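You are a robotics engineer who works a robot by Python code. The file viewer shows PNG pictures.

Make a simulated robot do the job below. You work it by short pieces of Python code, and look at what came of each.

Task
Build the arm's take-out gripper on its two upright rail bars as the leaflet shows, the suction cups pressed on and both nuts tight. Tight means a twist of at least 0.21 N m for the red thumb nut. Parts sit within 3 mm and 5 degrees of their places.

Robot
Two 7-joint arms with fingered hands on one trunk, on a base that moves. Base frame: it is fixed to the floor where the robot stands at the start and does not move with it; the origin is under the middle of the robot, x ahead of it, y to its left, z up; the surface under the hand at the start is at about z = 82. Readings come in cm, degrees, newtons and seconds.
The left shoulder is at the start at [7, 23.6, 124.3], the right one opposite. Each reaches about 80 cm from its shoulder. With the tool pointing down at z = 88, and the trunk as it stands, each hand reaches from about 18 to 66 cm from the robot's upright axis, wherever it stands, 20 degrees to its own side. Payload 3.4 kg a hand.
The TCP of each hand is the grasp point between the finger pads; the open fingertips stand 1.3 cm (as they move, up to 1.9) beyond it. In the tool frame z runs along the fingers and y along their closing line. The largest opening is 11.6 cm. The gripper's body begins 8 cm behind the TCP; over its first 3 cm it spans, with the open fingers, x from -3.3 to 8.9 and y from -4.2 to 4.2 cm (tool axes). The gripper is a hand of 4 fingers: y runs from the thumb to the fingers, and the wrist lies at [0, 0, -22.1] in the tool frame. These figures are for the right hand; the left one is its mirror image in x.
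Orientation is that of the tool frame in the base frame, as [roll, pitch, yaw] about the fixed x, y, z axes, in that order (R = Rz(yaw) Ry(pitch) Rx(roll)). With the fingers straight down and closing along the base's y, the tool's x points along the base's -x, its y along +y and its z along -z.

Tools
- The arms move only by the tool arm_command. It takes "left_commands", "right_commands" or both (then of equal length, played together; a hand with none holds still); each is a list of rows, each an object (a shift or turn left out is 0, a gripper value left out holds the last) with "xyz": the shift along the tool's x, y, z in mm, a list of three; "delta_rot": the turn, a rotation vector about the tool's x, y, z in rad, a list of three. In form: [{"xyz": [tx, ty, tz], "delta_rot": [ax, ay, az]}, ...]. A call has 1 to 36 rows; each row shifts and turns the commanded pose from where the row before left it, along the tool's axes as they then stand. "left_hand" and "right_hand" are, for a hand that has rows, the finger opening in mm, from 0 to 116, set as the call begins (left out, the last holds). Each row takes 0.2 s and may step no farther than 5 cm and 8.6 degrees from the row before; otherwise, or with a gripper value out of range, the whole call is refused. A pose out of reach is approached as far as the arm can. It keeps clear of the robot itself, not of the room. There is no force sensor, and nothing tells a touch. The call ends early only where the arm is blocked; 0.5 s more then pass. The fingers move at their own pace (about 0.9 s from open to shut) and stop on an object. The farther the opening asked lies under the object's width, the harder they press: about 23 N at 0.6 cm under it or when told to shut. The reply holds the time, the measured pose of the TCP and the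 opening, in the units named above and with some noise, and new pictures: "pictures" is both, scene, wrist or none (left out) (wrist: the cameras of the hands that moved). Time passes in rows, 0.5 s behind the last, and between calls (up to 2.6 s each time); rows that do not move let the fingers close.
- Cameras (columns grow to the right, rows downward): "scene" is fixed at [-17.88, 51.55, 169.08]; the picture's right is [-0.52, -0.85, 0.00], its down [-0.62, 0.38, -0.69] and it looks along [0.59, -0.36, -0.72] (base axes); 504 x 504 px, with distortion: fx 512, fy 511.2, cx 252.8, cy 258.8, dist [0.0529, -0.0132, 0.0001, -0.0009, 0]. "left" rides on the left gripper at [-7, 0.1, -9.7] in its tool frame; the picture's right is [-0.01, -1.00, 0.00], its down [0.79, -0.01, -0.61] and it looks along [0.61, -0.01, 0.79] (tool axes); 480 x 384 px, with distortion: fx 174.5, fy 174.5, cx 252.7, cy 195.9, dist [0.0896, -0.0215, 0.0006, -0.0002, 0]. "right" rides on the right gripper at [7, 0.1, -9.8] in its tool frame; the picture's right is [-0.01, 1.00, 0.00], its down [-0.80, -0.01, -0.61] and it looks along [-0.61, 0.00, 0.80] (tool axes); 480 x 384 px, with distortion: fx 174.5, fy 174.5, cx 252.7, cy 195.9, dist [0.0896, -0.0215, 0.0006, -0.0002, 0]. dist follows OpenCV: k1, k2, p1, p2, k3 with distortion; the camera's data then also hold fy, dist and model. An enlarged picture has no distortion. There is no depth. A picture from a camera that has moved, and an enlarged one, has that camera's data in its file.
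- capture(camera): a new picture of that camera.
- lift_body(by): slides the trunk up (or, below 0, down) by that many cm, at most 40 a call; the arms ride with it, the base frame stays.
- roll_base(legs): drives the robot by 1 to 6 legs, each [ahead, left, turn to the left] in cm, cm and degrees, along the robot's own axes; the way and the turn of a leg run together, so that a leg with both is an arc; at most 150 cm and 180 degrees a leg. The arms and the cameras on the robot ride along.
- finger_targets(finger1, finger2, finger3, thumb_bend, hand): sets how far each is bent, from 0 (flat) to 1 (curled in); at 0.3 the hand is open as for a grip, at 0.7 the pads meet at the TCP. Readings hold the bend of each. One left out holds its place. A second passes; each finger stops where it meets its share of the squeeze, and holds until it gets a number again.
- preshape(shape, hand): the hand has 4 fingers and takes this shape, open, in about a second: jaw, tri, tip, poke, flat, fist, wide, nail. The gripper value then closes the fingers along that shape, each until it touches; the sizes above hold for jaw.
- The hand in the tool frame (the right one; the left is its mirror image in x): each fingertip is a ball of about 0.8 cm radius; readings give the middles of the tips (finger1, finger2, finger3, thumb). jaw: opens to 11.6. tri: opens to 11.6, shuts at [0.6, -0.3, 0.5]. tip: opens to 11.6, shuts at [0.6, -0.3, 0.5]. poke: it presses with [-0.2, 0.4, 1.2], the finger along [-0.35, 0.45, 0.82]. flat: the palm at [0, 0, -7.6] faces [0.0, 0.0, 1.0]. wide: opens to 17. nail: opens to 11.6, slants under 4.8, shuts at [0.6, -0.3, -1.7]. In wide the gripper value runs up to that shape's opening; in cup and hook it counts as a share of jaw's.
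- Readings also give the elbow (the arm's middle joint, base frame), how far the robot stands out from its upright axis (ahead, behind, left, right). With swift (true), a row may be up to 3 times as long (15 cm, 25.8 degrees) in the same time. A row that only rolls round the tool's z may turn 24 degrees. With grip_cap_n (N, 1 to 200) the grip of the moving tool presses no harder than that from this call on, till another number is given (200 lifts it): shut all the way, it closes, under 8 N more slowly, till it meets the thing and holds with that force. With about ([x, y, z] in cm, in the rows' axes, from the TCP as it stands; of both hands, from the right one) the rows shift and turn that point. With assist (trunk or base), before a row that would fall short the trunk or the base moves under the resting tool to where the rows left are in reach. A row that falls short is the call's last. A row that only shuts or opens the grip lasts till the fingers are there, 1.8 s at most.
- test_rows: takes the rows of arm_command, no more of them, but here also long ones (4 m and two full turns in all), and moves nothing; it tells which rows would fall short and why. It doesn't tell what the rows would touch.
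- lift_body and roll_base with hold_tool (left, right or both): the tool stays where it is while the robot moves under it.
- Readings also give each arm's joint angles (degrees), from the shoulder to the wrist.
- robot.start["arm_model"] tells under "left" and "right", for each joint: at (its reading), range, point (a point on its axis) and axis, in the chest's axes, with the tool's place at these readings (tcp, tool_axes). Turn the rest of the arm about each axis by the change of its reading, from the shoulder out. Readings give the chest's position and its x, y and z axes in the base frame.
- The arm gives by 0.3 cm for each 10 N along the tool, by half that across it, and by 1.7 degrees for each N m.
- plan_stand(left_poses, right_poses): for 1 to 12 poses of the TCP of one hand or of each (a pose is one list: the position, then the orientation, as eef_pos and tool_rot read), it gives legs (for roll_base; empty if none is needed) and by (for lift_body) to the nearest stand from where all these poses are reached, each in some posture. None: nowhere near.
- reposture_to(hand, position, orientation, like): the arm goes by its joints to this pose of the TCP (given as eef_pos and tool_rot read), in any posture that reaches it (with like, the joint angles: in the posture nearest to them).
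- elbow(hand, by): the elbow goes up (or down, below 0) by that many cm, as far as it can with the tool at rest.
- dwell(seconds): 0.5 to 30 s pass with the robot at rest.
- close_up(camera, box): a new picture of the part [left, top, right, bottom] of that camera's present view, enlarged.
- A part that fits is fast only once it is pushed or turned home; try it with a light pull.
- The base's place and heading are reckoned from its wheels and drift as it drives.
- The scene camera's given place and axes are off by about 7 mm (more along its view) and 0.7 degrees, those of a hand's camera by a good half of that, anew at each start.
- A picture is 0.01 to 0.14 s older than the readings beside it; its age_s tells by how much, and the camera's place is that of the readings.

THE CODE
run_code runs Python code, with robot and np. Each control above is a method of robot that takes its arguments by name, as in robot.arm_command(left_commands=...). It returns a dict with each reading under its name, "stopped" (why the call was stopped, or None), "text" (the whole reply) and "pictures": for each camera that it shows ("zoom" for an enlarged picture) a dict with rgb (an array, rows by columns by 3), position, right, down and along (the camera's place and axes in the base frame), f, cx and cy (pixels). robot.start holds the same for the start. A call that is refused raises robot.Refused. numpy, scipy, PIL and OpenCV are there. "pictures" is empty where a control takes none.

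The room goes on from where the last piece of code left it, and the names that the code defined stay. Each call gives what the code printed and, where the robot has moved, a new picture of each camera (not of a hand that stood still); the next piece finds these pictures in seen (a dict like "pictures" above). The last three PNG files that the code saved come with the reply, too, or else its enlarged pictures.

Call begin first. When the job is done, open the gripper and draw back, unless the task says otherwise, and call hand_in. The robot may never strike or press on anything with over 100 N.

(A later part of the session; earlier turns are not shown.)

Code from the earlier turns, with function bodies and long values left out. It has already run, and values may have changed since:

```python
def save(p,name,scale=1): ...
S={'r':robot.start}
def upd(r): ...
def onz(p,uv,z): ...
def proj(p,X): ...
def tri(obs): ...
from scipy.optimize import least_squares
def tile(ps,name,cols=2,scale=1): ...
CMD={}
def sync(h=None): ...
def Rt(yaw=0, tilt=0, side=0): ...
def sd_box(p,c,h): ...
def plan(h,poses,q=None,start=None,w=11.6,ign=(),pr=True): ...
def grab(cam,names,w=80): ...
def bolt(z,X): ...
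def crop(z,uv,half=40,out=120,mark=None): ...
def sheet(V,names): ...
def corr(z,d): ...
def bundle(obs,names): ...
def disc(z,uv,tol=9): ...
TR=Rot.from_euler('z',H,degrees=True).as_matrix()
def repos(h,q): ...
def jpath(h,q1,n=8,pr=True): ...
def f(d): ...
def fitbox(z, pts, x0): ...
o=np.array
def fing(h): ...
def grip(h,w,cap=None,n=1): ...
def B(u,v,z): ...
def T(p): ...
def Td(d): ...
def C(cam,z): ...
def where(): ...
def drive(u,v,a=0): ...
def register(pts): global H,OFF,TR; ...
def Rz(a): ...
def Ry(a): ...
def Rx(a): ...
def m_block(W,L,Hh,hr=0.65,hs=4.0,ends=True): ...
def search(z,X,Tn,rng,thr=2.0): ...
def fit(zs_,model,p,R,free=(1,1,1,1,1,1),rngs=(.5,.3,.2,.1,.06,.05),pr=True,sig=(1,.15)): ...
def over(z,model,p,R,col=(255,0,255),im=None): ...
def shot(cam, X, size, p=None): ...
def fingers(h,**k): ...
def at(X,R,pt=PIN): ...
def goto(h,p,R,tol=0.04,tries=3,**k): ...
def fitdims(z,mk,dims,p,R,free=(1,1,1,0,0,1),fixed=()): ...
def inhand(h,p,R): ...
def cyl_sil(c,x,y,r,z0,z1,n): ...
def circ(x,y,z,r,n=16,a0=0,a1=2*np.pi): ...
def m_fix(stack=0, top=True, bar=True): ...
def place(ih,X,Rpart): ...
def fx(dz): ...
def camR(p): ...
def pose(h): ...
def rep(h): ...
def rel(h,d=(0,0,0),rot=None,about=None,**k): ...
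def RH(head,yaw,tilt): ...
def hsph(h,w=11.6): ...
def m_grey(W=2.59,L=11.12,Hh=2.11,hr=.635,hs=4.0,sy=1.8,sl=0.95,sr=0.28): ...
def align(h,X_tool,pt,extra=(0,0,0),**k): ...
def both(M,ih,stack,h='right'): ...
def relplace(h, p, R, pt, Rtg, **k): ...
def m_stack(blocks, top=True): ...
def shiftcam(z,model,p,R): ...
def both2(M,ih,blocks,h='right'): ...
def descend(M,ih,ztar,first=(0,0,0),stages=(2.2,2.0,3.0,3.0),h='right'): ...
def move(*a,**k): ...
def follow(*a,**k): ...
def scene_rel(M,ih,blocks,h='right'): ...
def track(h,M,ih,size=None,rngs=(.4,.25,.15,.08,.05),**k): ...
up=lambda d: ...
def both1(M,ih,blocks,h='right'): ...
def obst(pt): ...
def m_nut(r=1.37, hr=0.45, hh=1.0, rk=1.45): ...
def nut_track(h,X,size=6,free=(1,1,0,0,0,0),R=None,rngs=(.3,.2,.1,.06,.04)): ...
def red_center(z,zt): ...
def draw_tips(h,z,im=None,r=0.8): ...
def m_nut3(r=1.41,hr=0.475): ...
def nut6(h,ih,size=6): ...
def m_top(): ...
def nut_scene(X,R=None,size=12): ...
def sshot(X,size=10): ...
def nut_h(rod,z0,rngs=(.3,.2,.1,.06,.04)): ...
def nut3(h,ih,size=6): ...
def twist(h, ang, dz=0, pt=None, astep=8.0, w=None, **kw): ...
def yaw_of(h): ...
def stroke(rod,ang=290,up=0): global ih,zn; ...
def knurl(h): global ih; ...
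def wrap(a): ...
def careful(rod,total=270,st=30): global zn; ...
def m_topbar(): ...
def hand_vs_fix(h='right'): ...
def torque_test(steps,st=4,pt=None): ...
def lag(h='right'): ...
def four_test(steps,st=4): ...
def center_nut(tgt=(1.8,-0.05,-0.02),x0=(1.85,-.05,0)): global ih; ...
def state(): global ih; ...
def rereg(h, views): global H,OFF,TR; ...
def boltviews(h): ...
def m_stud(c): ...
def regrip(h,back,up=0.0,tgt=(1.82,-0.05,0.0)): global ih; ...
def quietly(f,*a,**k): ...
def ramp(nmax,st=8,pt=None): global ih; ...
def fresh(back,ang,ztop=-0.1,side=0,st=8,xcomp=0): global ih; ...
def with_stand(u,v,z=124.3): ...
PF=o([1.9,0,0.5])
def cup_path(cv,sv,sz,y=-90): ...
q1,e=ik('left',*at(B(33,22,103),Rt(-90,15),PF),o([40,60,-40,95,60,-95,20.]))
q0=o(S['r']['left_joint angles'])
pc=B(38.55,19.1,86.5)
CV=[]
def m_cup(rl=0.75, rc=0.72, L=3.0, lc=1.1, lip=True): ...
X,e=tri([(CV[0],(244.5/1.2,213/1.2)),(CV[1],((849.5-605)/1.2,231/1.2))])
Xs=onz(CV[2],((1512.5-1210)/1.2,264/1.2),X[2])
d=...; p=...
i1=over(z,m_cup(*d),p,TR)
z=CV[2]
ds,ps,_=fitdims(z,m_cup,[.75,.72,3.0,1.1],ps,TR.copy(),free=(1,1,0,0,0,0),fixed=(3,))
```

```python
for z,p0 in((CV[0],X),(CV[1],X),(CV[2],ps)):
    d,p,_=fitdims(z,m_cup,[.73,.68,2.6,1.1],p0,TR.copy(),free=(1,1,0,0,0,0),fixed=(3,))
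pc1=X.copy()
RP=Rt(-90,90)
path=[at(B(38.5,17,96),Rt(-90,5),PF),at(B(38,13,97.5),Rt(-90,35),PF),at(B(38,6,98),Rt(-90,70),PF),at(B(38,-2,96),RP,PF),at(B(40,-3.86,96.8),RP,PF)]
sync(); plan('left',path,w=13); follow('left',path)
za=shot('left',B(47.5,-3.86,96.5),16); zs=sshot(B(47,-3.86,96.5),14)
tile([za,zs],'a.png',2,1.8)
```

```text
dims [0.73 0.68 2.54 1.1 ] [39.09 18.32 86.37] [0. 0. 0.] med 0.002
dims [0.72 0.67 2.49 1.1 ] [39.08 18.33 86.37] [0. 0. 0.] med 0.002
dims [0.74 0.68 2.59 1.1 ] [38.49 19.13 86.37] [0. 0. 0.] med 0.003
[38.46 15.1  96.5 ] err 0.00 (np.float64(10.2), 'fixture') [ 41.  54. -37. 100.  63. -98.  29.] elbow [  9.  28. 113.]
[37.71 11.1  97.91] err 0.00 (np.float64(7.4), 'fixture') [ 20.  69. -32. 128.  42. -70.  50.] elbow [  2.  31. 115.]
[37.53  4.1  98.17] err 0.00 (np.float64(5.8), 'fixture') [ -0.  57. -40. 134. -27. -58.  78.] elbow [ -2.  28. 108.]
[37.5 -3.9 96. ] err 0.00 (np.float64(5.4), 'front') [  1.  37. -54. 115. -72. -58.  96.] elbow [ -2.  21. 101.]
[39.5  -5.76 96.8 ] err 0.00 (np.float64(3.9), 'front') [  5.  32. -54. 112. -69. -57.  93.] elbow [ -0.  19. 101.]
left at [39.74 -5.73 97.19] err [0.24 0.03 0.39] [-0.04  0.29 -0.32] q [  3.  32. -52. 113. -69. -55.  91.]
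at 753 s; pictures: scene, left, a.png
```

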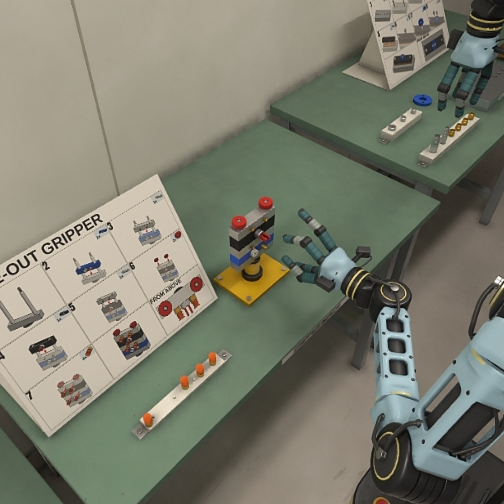

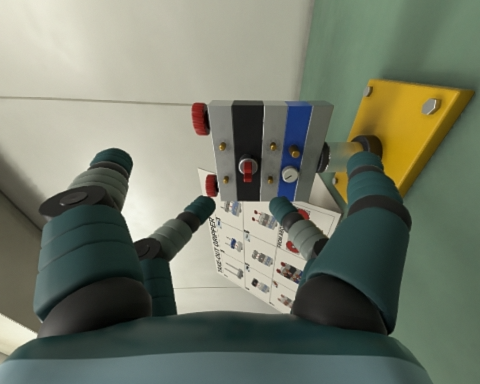

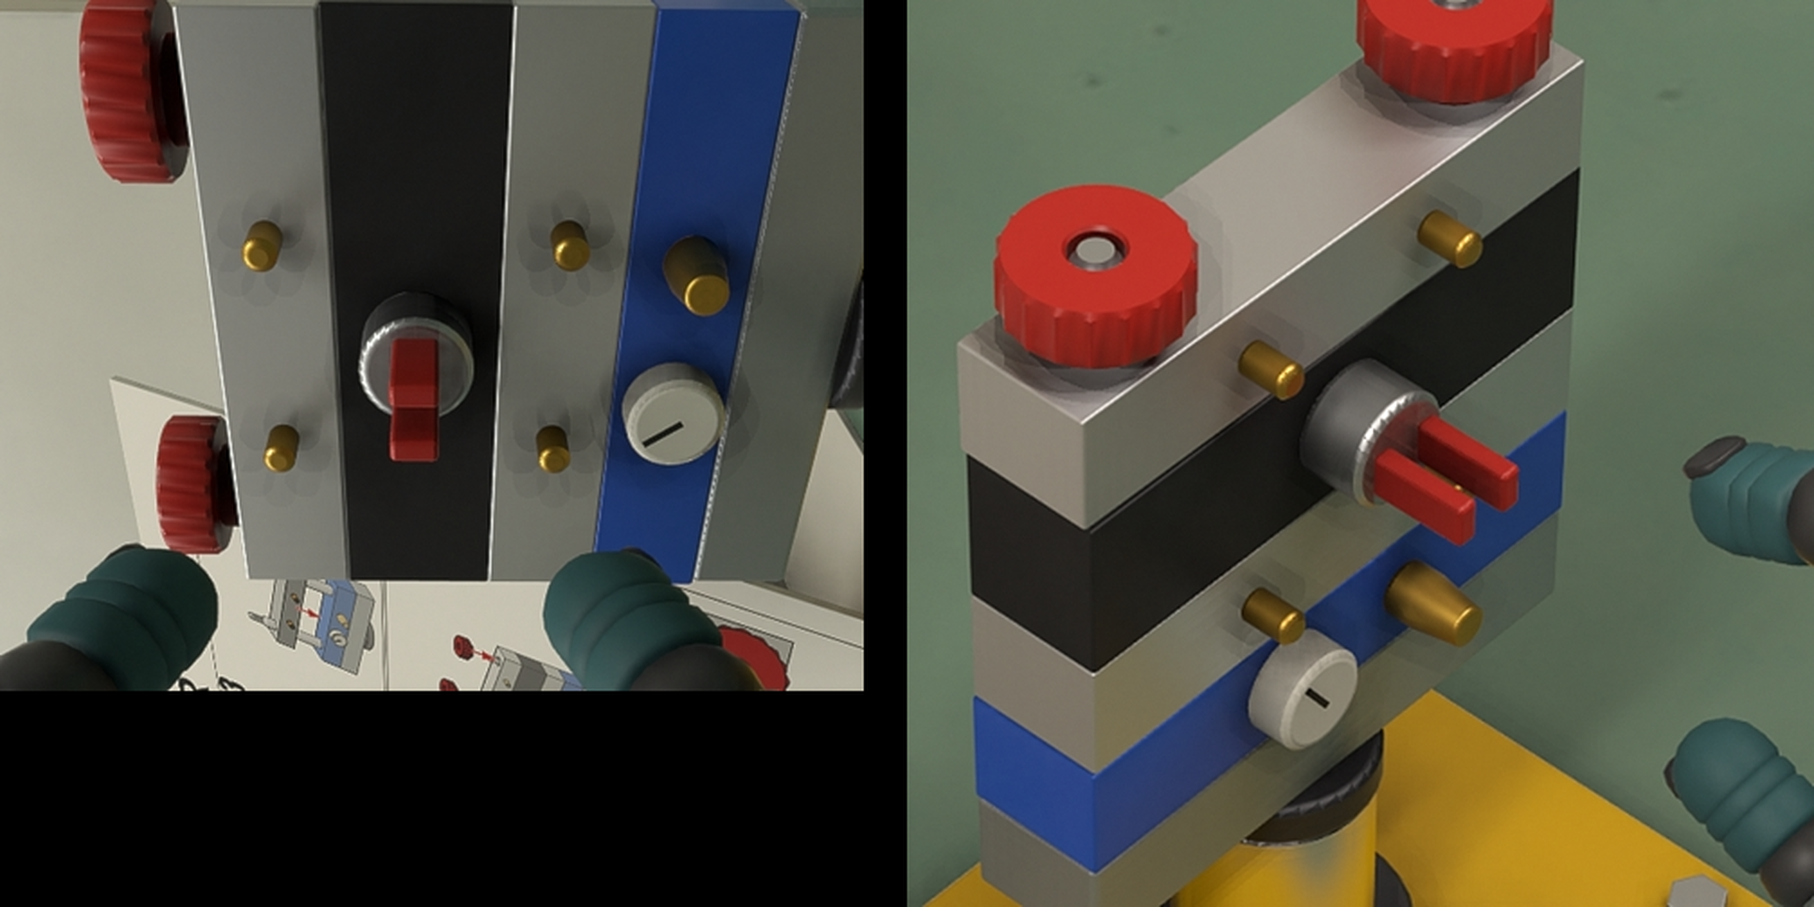

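```python
def ax_x(E): return [(o([-p[2],p[1],p[0]]),o([-t[2],t[1],t[0]])) for p,t in E]   # z-axis model -> along -x
def m_stub(sr=0.3,sl=0.95,er=0.19):
    # origin at the stub's root on the face, stub along -x
    def g(c):
        cc=o([c[2],c[1],-c[0]]); a=np.arctan2(cc[1],cc[0])
        return ax_x(cyl_sil(cc,0,0,sr,0.1,sl-0.2,6)+circ(0,0,0,sr,8,a-1.1,a+1.4)+circ(0,0,sl,er,12))
    return g
def m_front(sy=1.97):
    b=m_block(2.59,11.12,2.11); s=m_stub()
    def g(c):
        E=[(p,t) for p,t in b(c) if p[0]<-1.29]
        for y in(sy,-sy):
            q=o([-1.295,y,0]); E+=[(p+q,t) for p,t in s(c-q)]
        return E
    return g
MF=m_front()
za=shot('left',B(47.5,-3.86,96.5),20)
pu,Ru=fit([zs],MF,B(49.08,-3.85,99.5),TR.copy(),free=(0,1,1,0,0,1),rngs=(.2,.1,.06,.04))
pl,Rl=fit([zs],MF,B(48.97,-3.86,94.4),TR.copy(),free=(0,1,1,0,0,1),rngs=(.2,.1,.06,.04))
# start for the hand view from the stub ends
za2=shot('left',B(47.5,-3.86,96.5),16)
px={'UR':(258,255),'UL':(279,457),'LR':(571,254),'LL':(554,458)}
W={'UR':(pu,-1),'UL':(pu,1),'LR':(pl,-1),'LL':(pl,1)}
def f(x): return np.concatenate([proj(za2,W[k][0]+TR@o([-2.25,1.97*W[k][1],0])+x)[0]-o(px[k])/1.8 for k in px])
s=least_squares(f,np.zeros(3)); print(Td(s.x),s.fun)
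pu2,Ru2=fit([za],MF,pu+s.x,TR.copy(),free=(1,1,1,0,0,1),rngs=(.15,.1,.06,.04))
pl2,Rl2=fit([za],MF,pl+s.x,TR.copy(),free=(1,1,1,0,0,1),rngs=(.15,.1,.06,.04))
tile([over(za,MF,pu2,Ru2,im=over(za,MF,pl2,Rl2)),over(zs,MF,pu,Ru,im=over(zs,MF,pl,Rl))],'a.png',2,1.8)
```

```text
fit [49.08 -3.91 99.37] rpy [ 0.    0.   -0.79] med res 0.015 inl 0.77 122
fit [48.97 -3.87 94.26] rpy [ 0.    0.   -0.36] med res 0.015 inl 0.74 114
[-0.16 -0.03  0.04] [ 0.96 -3.05 -0.48 -1.52  0.13  2.43 -0.75  2.21]
fit [48.64 -3.94 99.42] rpy [ 0.    0.   -1.65] med res 0.021 inl 0.63 131
fit [48.7  -3.95 94.3 ] rpy [ 0.    0.   -0.34] med res 0.023 inl 0.59 128
at 753 s; pictures: a.png
```

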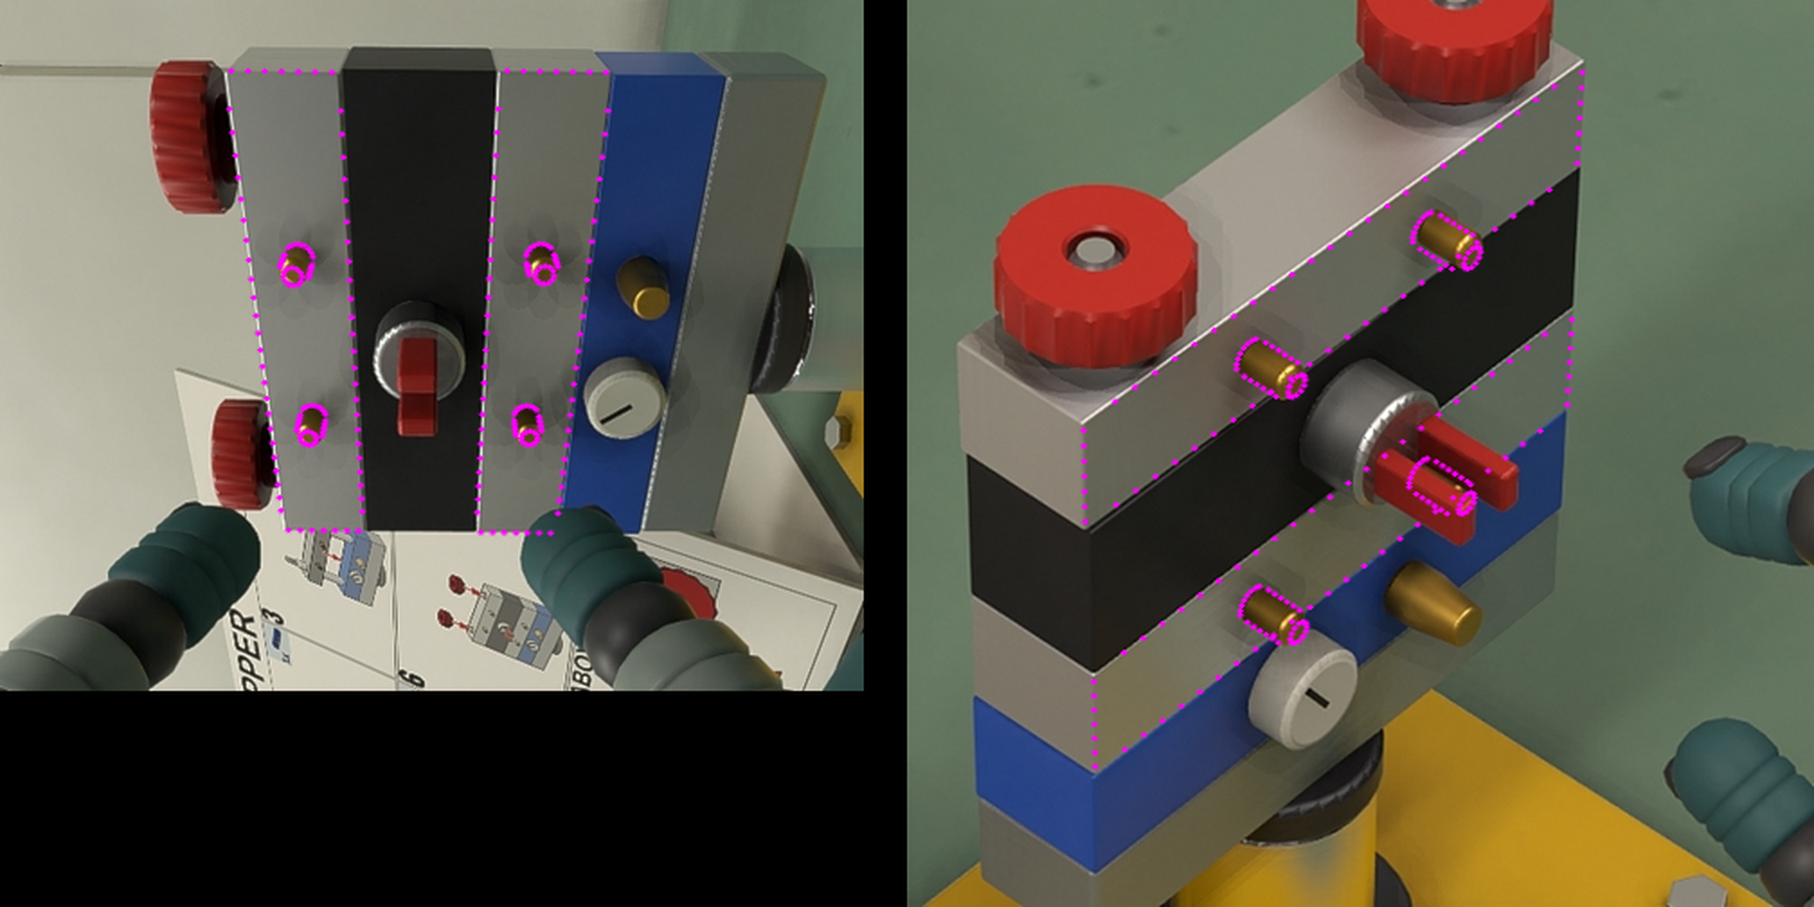

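```python
STUB={}
for k,(pb_,Rb_,sg) in dict(UL=(pu,Ru,1),UR=(pu,Ru,-1),LL=(pl,Rl,1),LR=(pl,Rl,-1)).items():
    STUB[k]=pb_+Rb_@o([-1.295,2.0*sg,0])
ims=[]
for k in('UL','UR','LL'):
    z=sshot(STUB[k],6); p,_=fit([z],m_stub(),STUB[k],TR.copy(),free=(0,1,1,0,0,0),rngs=(.1,.06,.04),pr=False)
    d,p,_=fitdims(z,m_stub,[.3,.95,.19],p,TR.copy(),free=(0,1,1,0,0,0)); print(k,T(STUB[k]))
    ims.append(crop({'rgb':over(z,m_stub(*d),p,TR)},proj(z,p+TR@o([-.5,0,0]))[0],60,360))
for k in('UL','UR','LL','LR'):
    p0=STUB[k]+TR@o([-0.33,-0.06,0.04]); z=shot('left',p0,4); p,_=fit([z],m_stub(),p0,TR.copy(),free=(0,1,1,0,0,0),rngs=(.15,.1,.06,.04),pr=False)
    d,p,_=fitdims(z,m_stub,[.3,.95,.19],p,TR.copy(),free=(0,1,1,0,0,0))
    ims.append(crop({'rgb':over(z,m_stub(*d),p,TR)},proj(z,p+TR@o([-.5,0,0]))[0],90,360))
tile(ims,'a.png',4)
```

```text
dims [0.3  0.9  0.21] [47.81 -1.93 99.34] [0. 0. 0.] med 0.002
UL [47.81 -1.89 99.37]
dims [0.29 0.84 0.29] [47.76 -5.94 99.37] [0. 0. 0.] med 0.003
UR [47.76 -5.89 99.37]
dims [0.3  0.91 0.19] [47.69 -1.91 94.23] [0. 0. 0.] med 0.003
LL [47.69 -1.86 94.26]
dims [0.29 0.96 0.18] [47.48 -1.85 99.4 ] [0. 0. 0.] med 0.001
dims [0.29 1.01 0.18] [47.43 -5.84 99.43] [0. 0. 0.] med 0.003
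dims [0.29 0.91 0.21] [47.36 -1.98 94.27] [0. 0. 0.] med 0.001
dims [0.28 0.92 0.24] [47.33 -5.96 94.29] [0. 0. 0.] med 0.006
at 753 s; pictures: a.png
```

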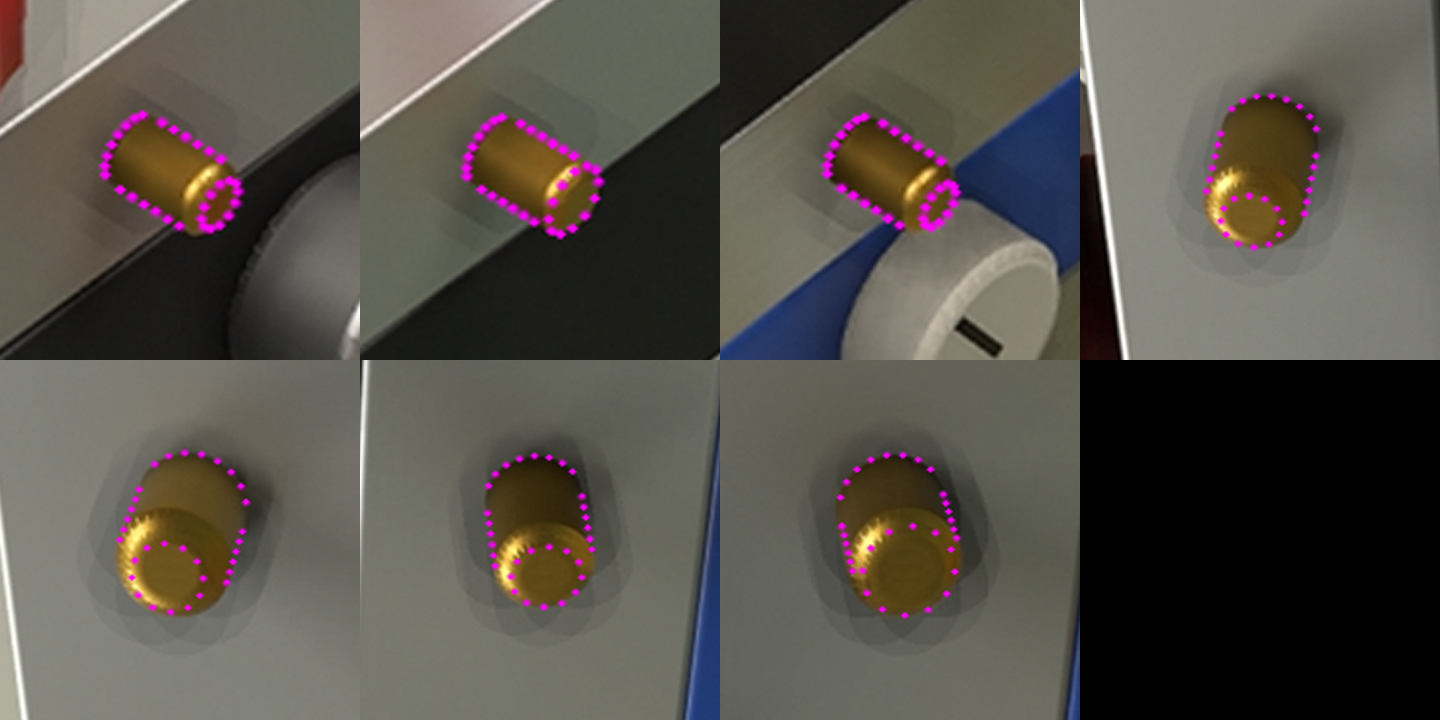

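```python
STUB=dict(UL=B(47.81,-1.93,99.34),UR=B(47.76,-5.94,99.37),LL=B(47.69,-1.91,94.23),LR=B(47.66,-5.91,94.24))
def m_stub2(c):
    cc=o([c[2],c[1],-c[0]]); a=np.arctan2(cc[1],cc[0])
    return ax_x(cyl_sil(cc,0,0,0.3,0.08,0.75,7)+circ(0,0,0,0.3,9,a-1.2,a+1.5)+circ(0,0,0.84,0.275,9,a+np.pi-1.1,a+np.pi+1.4))
MC=m_cup(.725,.675,2.54,1.0)
def to_tray(pc,dz=3.5):
    path=[at(B(38,-2,97),RP,PF),at(B(38,6,98),Rt(-90,70),PF),at(B(38,13,97.5),Rt(-90,35),PF),at(B(38.7,min(T(pc)[1],24),95),Rt(-90,3),PF),at(pc+[0,0,dz+2.5],Rt(-90,0),PF),at(pc+[0,0,dz],Rt(-90,0),PF)]
    sync('left'); follow('left',path)
def cup_on_tray(pc,free=(1,1,0,0,0,0),rngs=(.4,.25,.15,.08,.04)):
    z=shot('left',pc-[0,0,1],7); p,_=fit([z],MC,pc,TR.copy(),free=free,rngs=rngs); ic=inhand('left',p,TR); print('  in hand',ic[0]); return ic,p,over(z,MC,p,TR)
to_tray(pc1)
ic,pc1,i1=cup_on_tray(pc1)
CT=o([1.9,0,-0.15])
align('left',ic[0],CT,(0,0,1.6),step=1); ic,pc1,i1=cup_on_tray(pc1)
align('left',ic[0],CT,step=0.5); ic,pc1,i1=cup_on_tray(pc1); cup_on_tray(pc1,free=(1,1,1,0,0,0),rngs=(.08,.04))
z=shot('left',pc1,9); save(draw_tips('left',z,over(z,MC,pc1,TR)),'a.png',2.2); fing('left')
```

```text
left at [38.96 16.24 90.17] err [-0.13 -0.16 -0.19] [-0.23 -0.42  0.1 ] q [ 38.  50. -40.  90.  60. -94.  24.]
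fit [39.07 18.42 86.37] rpy [0. 0. 0.] med res 0.004 inl 0.98 60
  in hand [2.19 0.09 3.8 ]
left at [38.97 16.63 87.84] err [-0.2  -0.07 -0.18] [-0.34 -0.23  0.25] q [ 37.  49. -41.  87.  58. -91.  22.]
fit [39.08 18.36 86.37] rpy [0. 0. 0.] med res 0.004 inl 1.00 57
  in hand [1.74 0.11 1.46]
left at [39.24 16.46 86.12] err [-0.04 -0.08 -0.29] [-0.34 -0.37  0.18] q [ 36.  48. -42.  84.  57. -89.  22.]
fit [39.1  18.25 86.37] rpy [0. 0. 0.] med res 0.007 inl 0.95 59
  in hand [ 1.8  -0.13 -0.26]
fit [39.11 18.39 86.22] rpy [0. 0. 0.] med res 0.003 inl 0.98 60
  in hand [ 1.93 -0.12 -0.11]
fingers w 13.13 bend [0.23, 0.56, 0.56, 0.26] [[-1.97, 7.33, 0.24], [1.9, 2.82, 0.6], [1.93, -2.8, 0.45], [-1.88, -7.24, 0.1]]
at 760 s; pictures: scene, left, a.png
```

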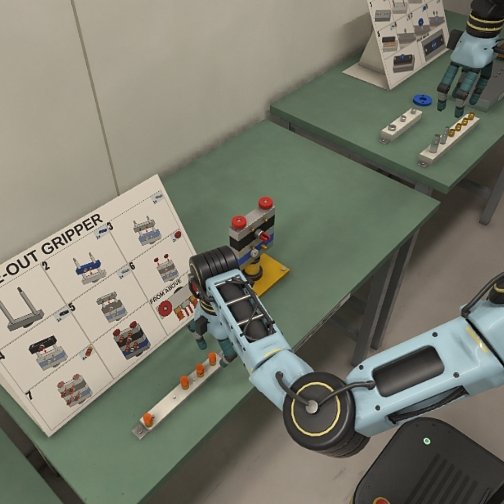

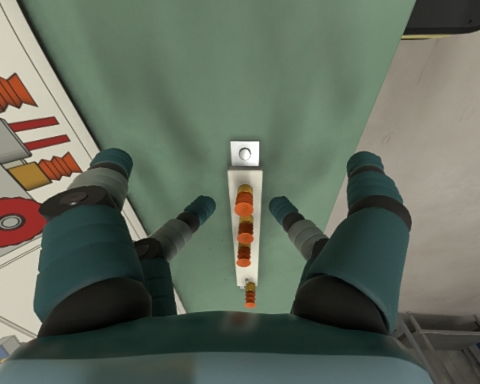

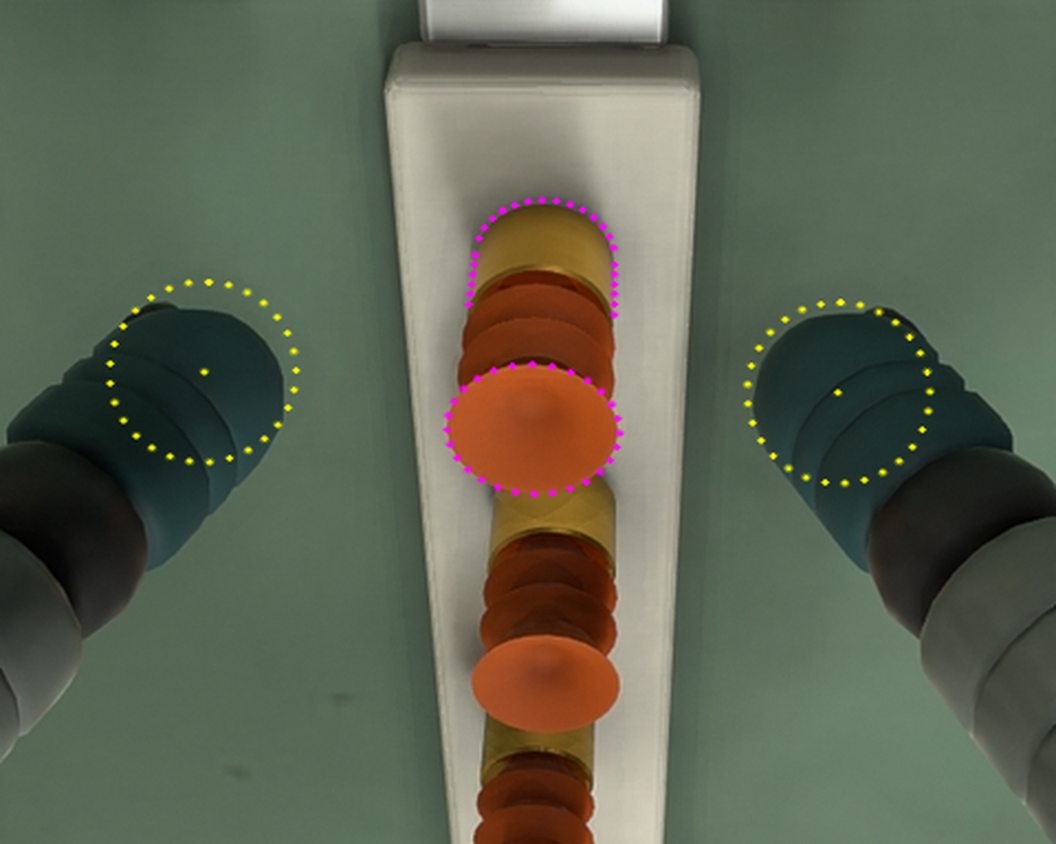

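```python
def cup_hand(ic,free=(1,1,1,1,1,0),rngs=(.15,.1,.06,.04,.03),pr=True):
    ph,Rh=pose('left'); p=ph+Rh@ic[0];R=Rh@ic[1]; z=shot('left',p-R[:,2],6)
    p,R=fit([z],MC,p,R,free=free,rngs=rngs,pr=False); ic=inhand('left',p,R)
    if pr: print('  cup in hand',ic[0],'axis',ic[1][:,2].round(3))
    return ic,over(z,MC,p,R)
align('left',(-0.02,-0.13,0),(0,0,0))
fingers('left',finger2=0.63,finger3=0.63); ic,pc1,i1=cup_on_tray(pc1,free=(1,1,1,0,0,0),rngs=(.2,.1,.05))
i1=draw_tips('left',shot('left',pc1,7))
fingers('left',finger2=0.8,finger3=0.8); ic,i2=cup_hand(ic)
rel('left',(0,0,2.5),step=0.5); ic,i3=cup_hand(ic); fing('left')
tile([i1,i2,i3],'a.png',3,1.2)
```

```text
left at [39.06 16.52 86.14] err [-0.09  0.   -0.27] [-0.26 -0.37  0.17] q [ 36.  48. -41.  85.  57. -89.  22.]
fingers w 13.13 bend [0.23, 0.63, 0.63, 0.26] [[-1.97, 7.33, 0.24], [1.82, 1.72, 0.45], [1.95, -1.83, 0.54], [-1.88, -7.24, 0.1]]
fit [39.12 18.39 86.29] rpy [0. 0. 0.] med res 0.003 inl 0.98 60
  in hand [ 1.88  0.06 -0.15]
fingers w 13.13 bend [0.23, 0.68, 0.67, 0.26] [[-1.97, 7.33, 0.24], [1.91, 1.2, 0.34], [1.9, -1.26, 0.45], [-1.88, -7.24, 0.1]]
  cup in hand [ 1.92 -0.06 -0.29] axis [ 0.   -0.06 -1.  ]
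left at [39.09 16.51 88.53] err [-0.07 -0.01 -0.38] [-0.27 -0.34  0.22] q [ 38.  49. -40.  88.  59. -92.  23.]
  cup in hand [ 1.92 -0.06 -0.29] axis [ 0.01 -0.06 -1.  ]
fingers w 13.13 bend [0.23, 0.68, 0.67, 0.26] [[-1.97, 7.33, 0.24], [1.91, 1.2, 0.34], [1.9, -1.26, 0.45], [-1.88, -7.24, 0.1]]
at 764 s; pictures: scene, left, a.png
```

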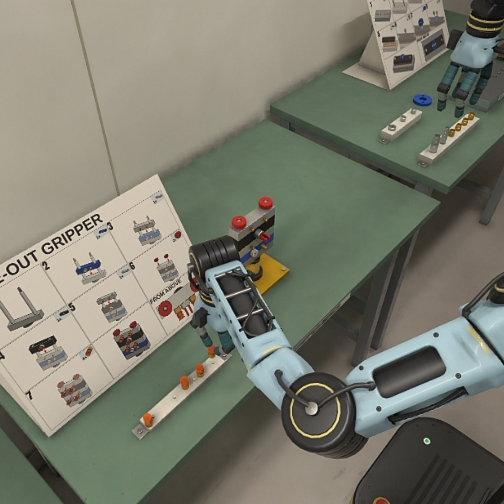

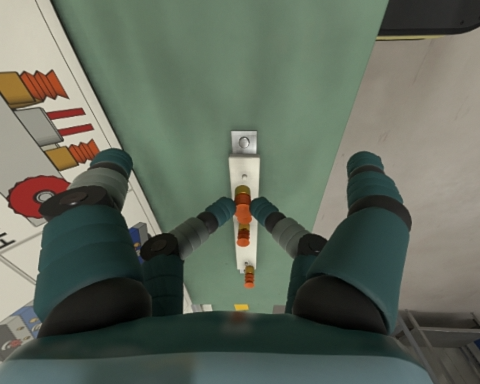

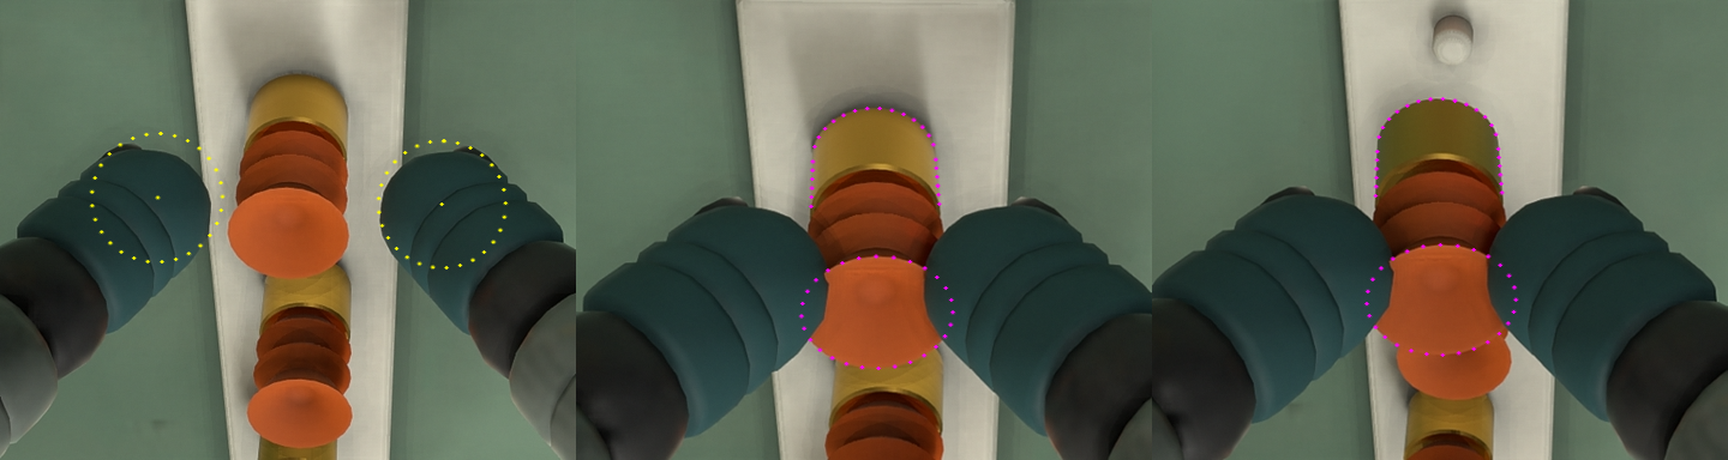

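```python
import inspect
print(pose('left'))
print(ic)
```

```text
(array([33.11, 26.68, 88.51]), array([[-0.28,  0.96,  0.01],
       [ 0.96,  0.28, -0.  ],
       [-0.  ,  0.01, -1.  ]]))
(array([ 1.92, -0.06, -0.29]), array([[-0.  ,  1.  ,  0.  ],
       [ 1.  ,  0.  , -0.06],
       [-0.06,  0.  , -1.  ]]))
at 764 s; pictures: none, as the robot has not moved
```

```python
fing('left')
print({k:T(v) for k,v in STUB.items()})
sync('left')
path=[at(B(39,18,94),Rt(-90,0),PF),at(B(38.5,17,96),Rt(-90,5),PF),at(B(38,13,97.5),Rt(-90,35),PF),at(B(38,6,98),Rt(-90,70),PF),at(B(38,-2,98),RP,PF),at(B(40,-1.93,99.3),RP,PF)]
plan('left',path)
follow('left',path)
fing('left')
ic,im=cup_hand(ic)
z=sshot(B(44,-3,97),22)
zl=robot.capture(camera='left')['pictures']['left']
tile([im,z,zl],'a.png',2)
```

```text
fingers w 13.13 bend [0.23, 0.68, 0.67, 0.26] [[-1.97, 7.33, 0.24], [1.91, 1.2, 0.34], [1.9, -1.26, 0.45], [-1.88, -7.24, 0.1]]
{'UL': array([47.81, -1.93, 99.34]), 'UR': array([47.76, -5.94, 99.37]), 'LL': array([47.69, -1.91, 94.23]), 'LR': array([47.66, -5.91, 94.24])}
[39.  16.1 94.5] err 0.00 (np.float64(9.1), 'fixture') [  42.   50.  -38.   91.   62. -101.   25.] elbow [ 11.  26. 112.]
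[38.46 15.1  96.5 ] err 0.00 (np.float64(10.2), 'fixture') [ 40.  54. -36. 100.  62. -99.  29.] elbow [  9.  28. 113.]
[37.71 11.1  97.91] err 0.00 (np.float64(7.7), 'fixture') [ 18.  68. -30. 129.  41. -71.  50.] elbow [  2.  31. 115.]
[37.53  4.1  98.17] err 0.00 (np.float64(5.5), 'front') [ -2.  55. -38. 134. -27. -58.  76.] elbow [ -2.  28. 108.]
[37.5 -3.9 98. ] err 0.00 (np.float64(5.5), 'front') [ -0.  36. -52. 119. -70. -57.  92.] elbow [ -2.  21. 101.]
[39.5  -3.83 99.3 ] err 0.00 (np.float64(3.5), 'front') [  3.  36. -50. 118. -65. -56.  89.] elbow [ -1.  21. 101.]
left at [39.2  -4.32 99.28] err [-0.3  -0.49 -0.02] [ 0.18  0.11 -0.26] q [  2.  35. -51. 119. -66. -56.  88.]
fingers w 13.13 bend [0.23, 0.72, 0.71, 0.26] [[-1.97, 7.33, 0.24], [1.93, 0.58, 0.12], [1.94, -0.63, 0.1], [-1.88, -7.24, 0.1]]
  cup in hand [ 1.84 -0.02 -0.48] axis [ 0.01 -0.   -1.  ]
at 768 s; pictures: scene, left, a.png
```

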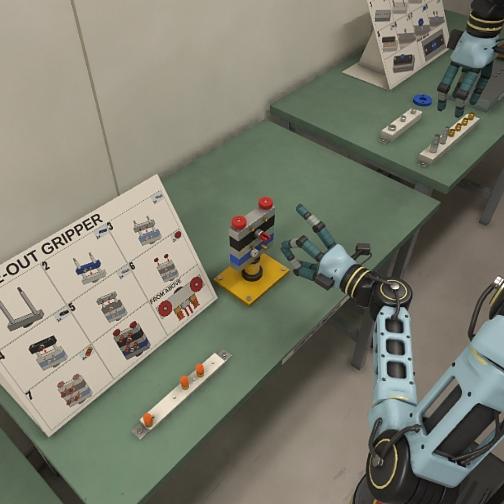

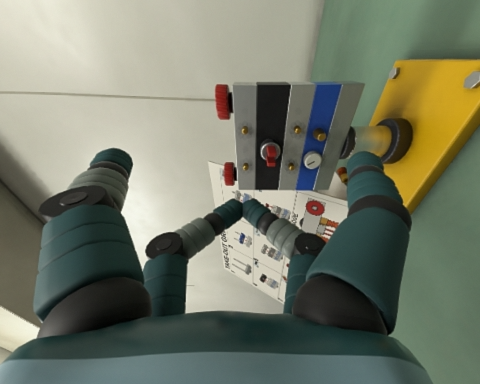

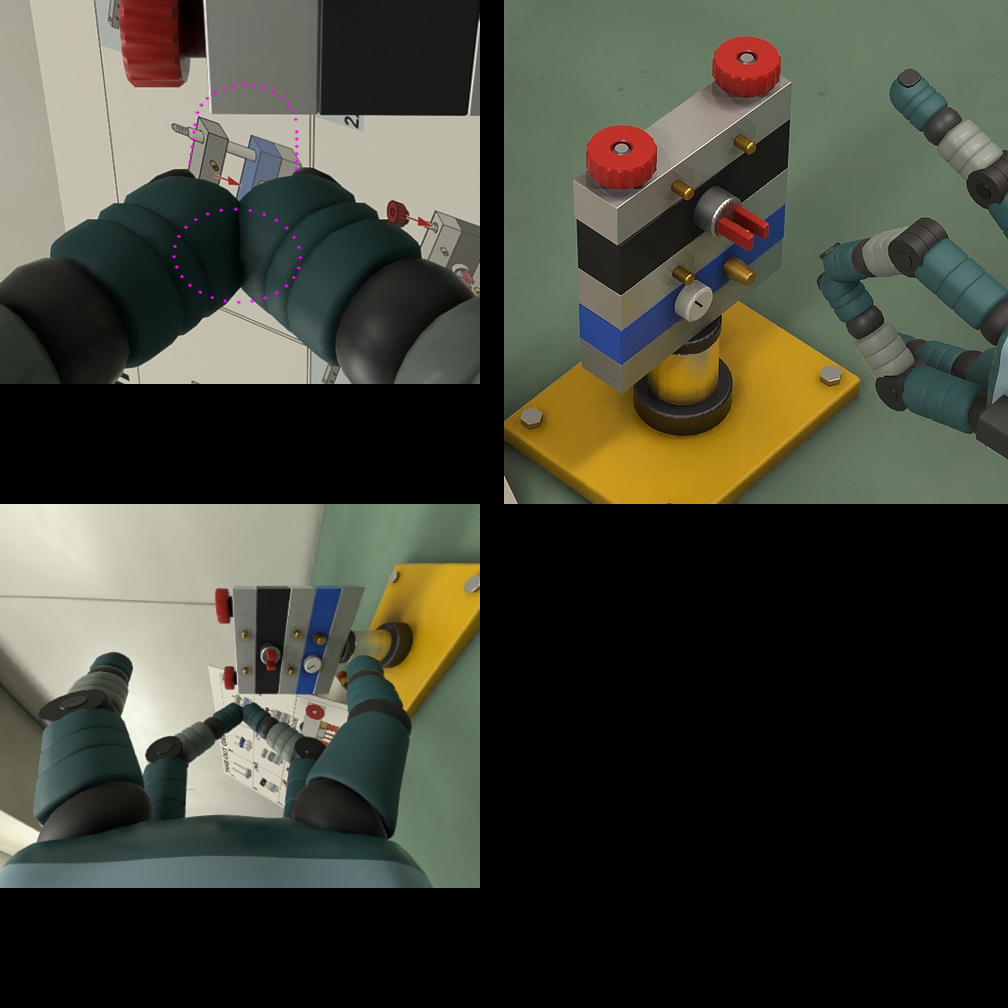

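```python
z1=robot.close_up(camera='left',box=[310,140,390,215])['pictures']['zoom']
z2=robot.close_up(camera='scene',box=[130,230,330,430])['pictures']['zoom']
z3=robot.close_up(camera='scene',box=[180,240,270,330])['pictures']['zoom']
tile([z1,z2,z3],'a.png',2)
print(S['r']['text'])
```

```text
time_s: 768.2
left_eef_pos: [38.84, 6.72, 99.4]
left_tool_rot: [90.0, -0.1, 105.7]
left_grip_width: 13.13
left_shape: fingers
left_bend: [0.23, 0.72, 0.71, 0.26]
left_fingertips: [[-1.97, 7.33, 0.24], [1.93, 0.58, 0.12], [1.94, -0.63, 0.1], [-1.88, -7.24, 0.1]]
left_joint angles: [2.3, 35.4, -50.7, 119.2, -65.5, -56.1, 88.0]
left_elbow: [-6.68, 19.42, 101.05]
right_eef_pos: [39.97, -32.81, 117.53]
right_tool_rot: [179.6, 0.1, -163.6]
right_grip_width: 4.52
right_shape: jaw
right_bend: [0.54, 0.54, 0.54, 0.55]
right_fingertips: [[1.9, 3.13, 0.44], [-1.96, 3.16, 0.5], [-1.87, -3.11, 0.51], [1.88, -3.08, 0.53]]
right_joint angles: [101.0, 63.8, -74.4, 114.8, 105.9, -110.3, -35.7]
right_elbow: [27.63, -58.47, 128.05]
left joints allow a turn about the tool's z of: [310.0, -110.0]
trunk travel left (down, up): [-75.4, 18.6]
robot x, y, heading: [-5.34, -19.4, 16.2]
stands out: [51.1, 26.3, 44.9, 53.9]
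chest position: [-5.1, -19.37, 124.89]
chest axes: [[0.9609, 0.277, -0.002], [-0.277, 0.9609, 0.0005], [0.002, 0.0001, 1.0]]
at 768 s; pictures: a.png
```

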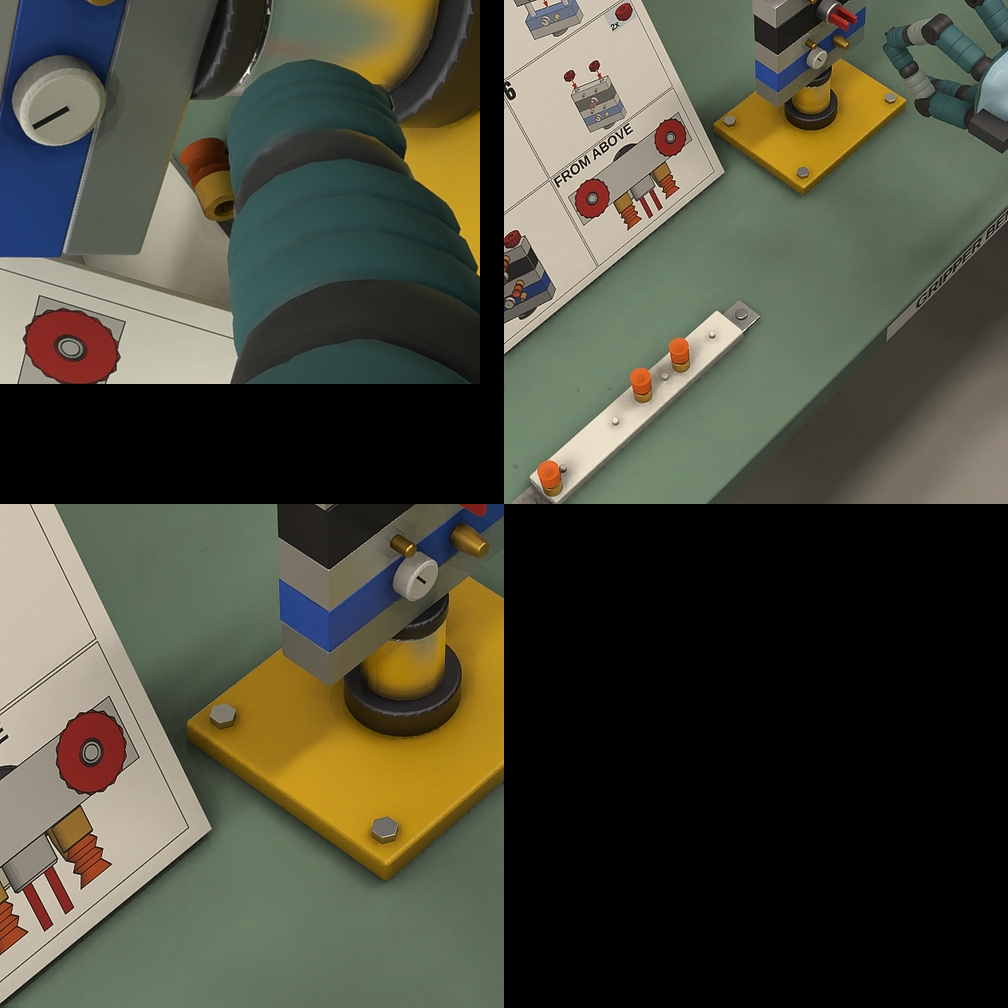

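```python
zz=C('left',z1)
for px in [(205,155),(222,208),(213,180)]:
    print(T(onz(zz,px,82.15+0.7)))
print(T(zz['position']))
```

```text
[56.52  3.66 82.87]
[54.47  4.5  82.87]
[55.54  4.07 82.87]
[ 29.15 -11.19  98.63]
at 768 s; pictures: none, as the robot has not moved
```

```python
print(MC.__closure__ and [c.cell_contents for c in MC.__closure__])
print(where())
sync('left')
for yaw in (-90,-45,0,45,90):
    print('yaw',yaw)
    q=plan('left',[at(B(38,0,102),RP,PF),at(B(38,4,110),Rt(-90,45),PF),at(B(44,4,112),Rt(yaw,10),PF),at(B(54,4.5,108),Rt(yaw,0),PF)])
```

```text
[2.54, 1.0, True, 0.675, 0.725]
[-10.54 -17.22   0.24]
yaw -90
[ 37.5  -1.9 102. ] err 0.00 (np.float64(5.5), 'front') [ -1.  42. -48. 127. -62. -58.  87.] elbow [ -2.  23. 103.]
[ 37.65   2.1  110.35] err 0.08 (np.float64(7.2), 'front') [  32.   42.  -27.  138.   29. -102.   48.] elbow [ 10.  24. 108.]
[ 43.91   2.1  112.49] err 0.00 (np.float64(10.2), 'fixture') [  72.   32.  -47.   90.   64. -114.   43.] elbow [ 20.  19. 119.]
[ 54.    2.6 108.5] err 0.06 (np.float64(3.7), 'leaflet') [ 92.   2. -56.  13.  57. -99.   9.] elbow [ 24.   5. 127.]
yaw -45
[ 37.5  -1.9 102. ] err 0.00 (np.float64(5.5), 'front') [ -1.  42. -48. 127. -62. -58.  87.] elbow [ -2.  23. 103.]
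[ 37.65   2.1  110.35] err 0.08 (np.float64(7.2), 'front') [  32.   42.  -27.  138.   29. -102.   48.] elbow [ 10.  24. 108.]
[ 45.24   2.66 112.73] err 0.00 (np.float64(9.9), 'front') [  72.   31.  -46.   86.   62. -114.   84.] elbow [ 20.  19. 119.]
[ 55.34   3.16 108.5 ] err 1.10 (np.float64(2.7), 'leaflet') [ 92.   1. -50.  11.  51. -98.  52.] elbow [ 24.   5. 128.]
yaw 0
[ 37.5  -1.9 102. ] err 0.00 (np.float64(5.5), 'front') [ -1.  42. -48. 127. -62. -58.  87.] elbow [ -2.  23. 103.]
[ 37.65   2.1  110.35] err 0.08 (np.float64(7.2), 'front') [  32.   42.  -27.  138.   29. -102.   48.] elbow [ 10.  24. 108.]
[ 45.78   4.   112.82] err 0.00 (np.float64(8.9), 'front') [  72.   31.  -45.   84.   61. -114.  127.] elbow [ 20.  19. 119.]
[ 55.9   4.5 108.5] err 1.50 (np.float64(5.8), 'leaflet') [ 92.   3. -49.  11.  50. -97.  96.] elbow [ 24.   5. 128.]
yaw 45
[ 37.5  -1.9 102. ] err 0.00 (np.float64(5.5), 'front') [ -1.  42. -48. 127. -62. -58.  87.] elbow [ -2.  23. 103.]
[ 37.65   2.1  110.35] err 0.08 (np.float64(7.2), 'front') [  32.   42.  -27.  138.   29. -102.   48.] elbow [ 10.  24. 108.]
[ 45.24   5.34 112.73] err 0.00 (np.float64(8.5), 'fixture') [  71.   34.  -44.   86.   62. -114.  171.] elbow [ 20.  20. 119.]
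[ 55.34   5.84 108.5 ] err 1.04 (np.float64(5.6), 'leaflet') [ 92.   4. -50.  11.  51. -98. 140.] elbow [ 24.   6. 128.]
yaw 90
[ 37.5  -1.9 102. ] err 0.00 (np.float64(5.5), 'front') [ -1.  42. -48. 127. -62. -58.  87.] elbow [ -2.  23. 103.]
[ 37.65   2.1  110.35] err 0.08 (np.float64(7.2), 'front') [  32.   42.  -27.  138.   29. -102.   48.] elbow [ 10.  24. 108.]
[ 43.91   5.9  112.49] err 9.56 (np.float64(8.0), 'front') [  65.  -22.   31.   76.  -44. -114.  155.] elbow [ 21.  -3. 116.]
[ 54.    6.4 108.5] err 0.81 (np.float64(3.4), 'leaflet') [ 92.  -9.  66.  19. -67. -99. 171.] elbow [ 24.   5. 127.]
at 768 s; pictures: none, as the robot has not moved
```

```python
follow('left',[at(B(37,0,102),RP,PF),at(B(37,4,110),Rt(-90,45),PF),at(B(42,4,110),Rt(-90,10),PF),at(B(42,2,109),Rt(-90,0),PF)])
drive(-1.5,-17.2,0)
print(T(CMD['left'][0]),T(CMD['right'][0]))
zl=robot.capture(camera='left')['pictures']['left']
z=shot('left',B(55.3,4.1,82.8),20)
tile([zl,z],'a.png',2)
```

```text
['time_s: 769.9', 'left_grip_width: 13.13', 'left_shape: fingers', 'left hand out of reach, approached as far as the arm can: row 5 (row 5: joint 4 at its end (1 is at the shoulder); short by 0.4 cm and 2.0 degrees)', 'right_grip_width: 4.52', 'right_shape: jaw']
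left at [ 36.9    0.35 105.63] err [-5.1   0.25 -3.87] [ -0.15 -69.52   0.18] q [  8.  48. -38. 144. -17. -73.  62.]
Traceback (most recent call last):
  File "code114", line 2, in <module>
    follow('left',[at(B(37,0,102),RP,PF),at(B(37,4,110),Rt(-90,45),PF),at(B(42,4,110),Rt(-90,10),PF),at(B(42,2,109),Rt(-90,0),PF)])
    ~~~~~~^^^^^^^^^^^^^^^^^^^^^^^^^^^^^^^^^^^^^^^^^^^^^^^^^^^^^^^^^^^^^^^^^^^^^^^^^^^^^^^^^^^^^^^^^^^^^^^^^^^^^^^^^^^^^^^^^^^^^^^^^
  File "code46", line 7, in follow
    if not _follow(*a,**k): raise RuntimeError('move fell short')
                            ^^^^^^^^^^^^^^^^^^^^^^^^^^^^^^^^^^^^^
RuntimeError: move fell short
at 770 s; pictures: scene, left
```

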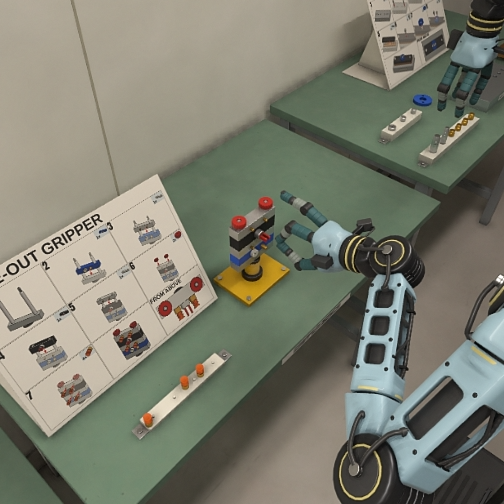

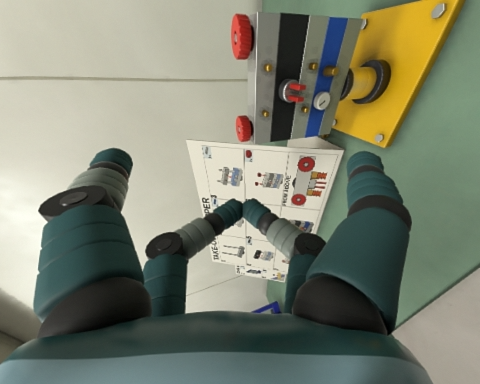

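```python
sync('left')
path=[at(B(40,4,106),Rt(-90,50),PF),at(B(42,4,108),Rt(-90,10),PF),at(B(42,2,108),Rt(-90,0),PF)]
plan('left',path)
follow('left',path)
drive(-1.5,-17.2,0)
print(T(CMD['left'][0]),T(CMD['right'][0]))
zl=robot.capture(camera='left')['pictures']['left']
z=shot('left',B(55.3,4.1,82.8),20)
tile([zl,z],'a.png',2)
```

```text
[ 39.62   2.1  106.32] err 0.00 (np.float64(7.8), 'front') [ 24.  43. -30. 136.  18. -89.  48.] elbow [  7.  24. 107.]
[ 41.91   2.1  108.49] err 0.00 (np.float64(6.2), 'fixture') [  62.   34.  -43.   98.   59. -114.   44.] elbow [ 18.  20. 115.]
[ 42.    0.1 108.5] err 0.00 (np.float64(5.1), 'fixture') [  73.   30.  -54.   85.   71. -114.   45.] elbow [ 20.  18. 119.]
left at [ 41.93   0.11 108.68] err [-0.07  0.01  0.18] [ 0.18  0.4  -0.1 ] q [  73.   30.  -53.   85.   71. -116.   46.]
at [ -1.5  -17.1    0.14] []
[ 50.77   0.13 108.81] [ 38.22 -42.7  117.54]
at 775 s; pictures: scene, right, left, a.png
```

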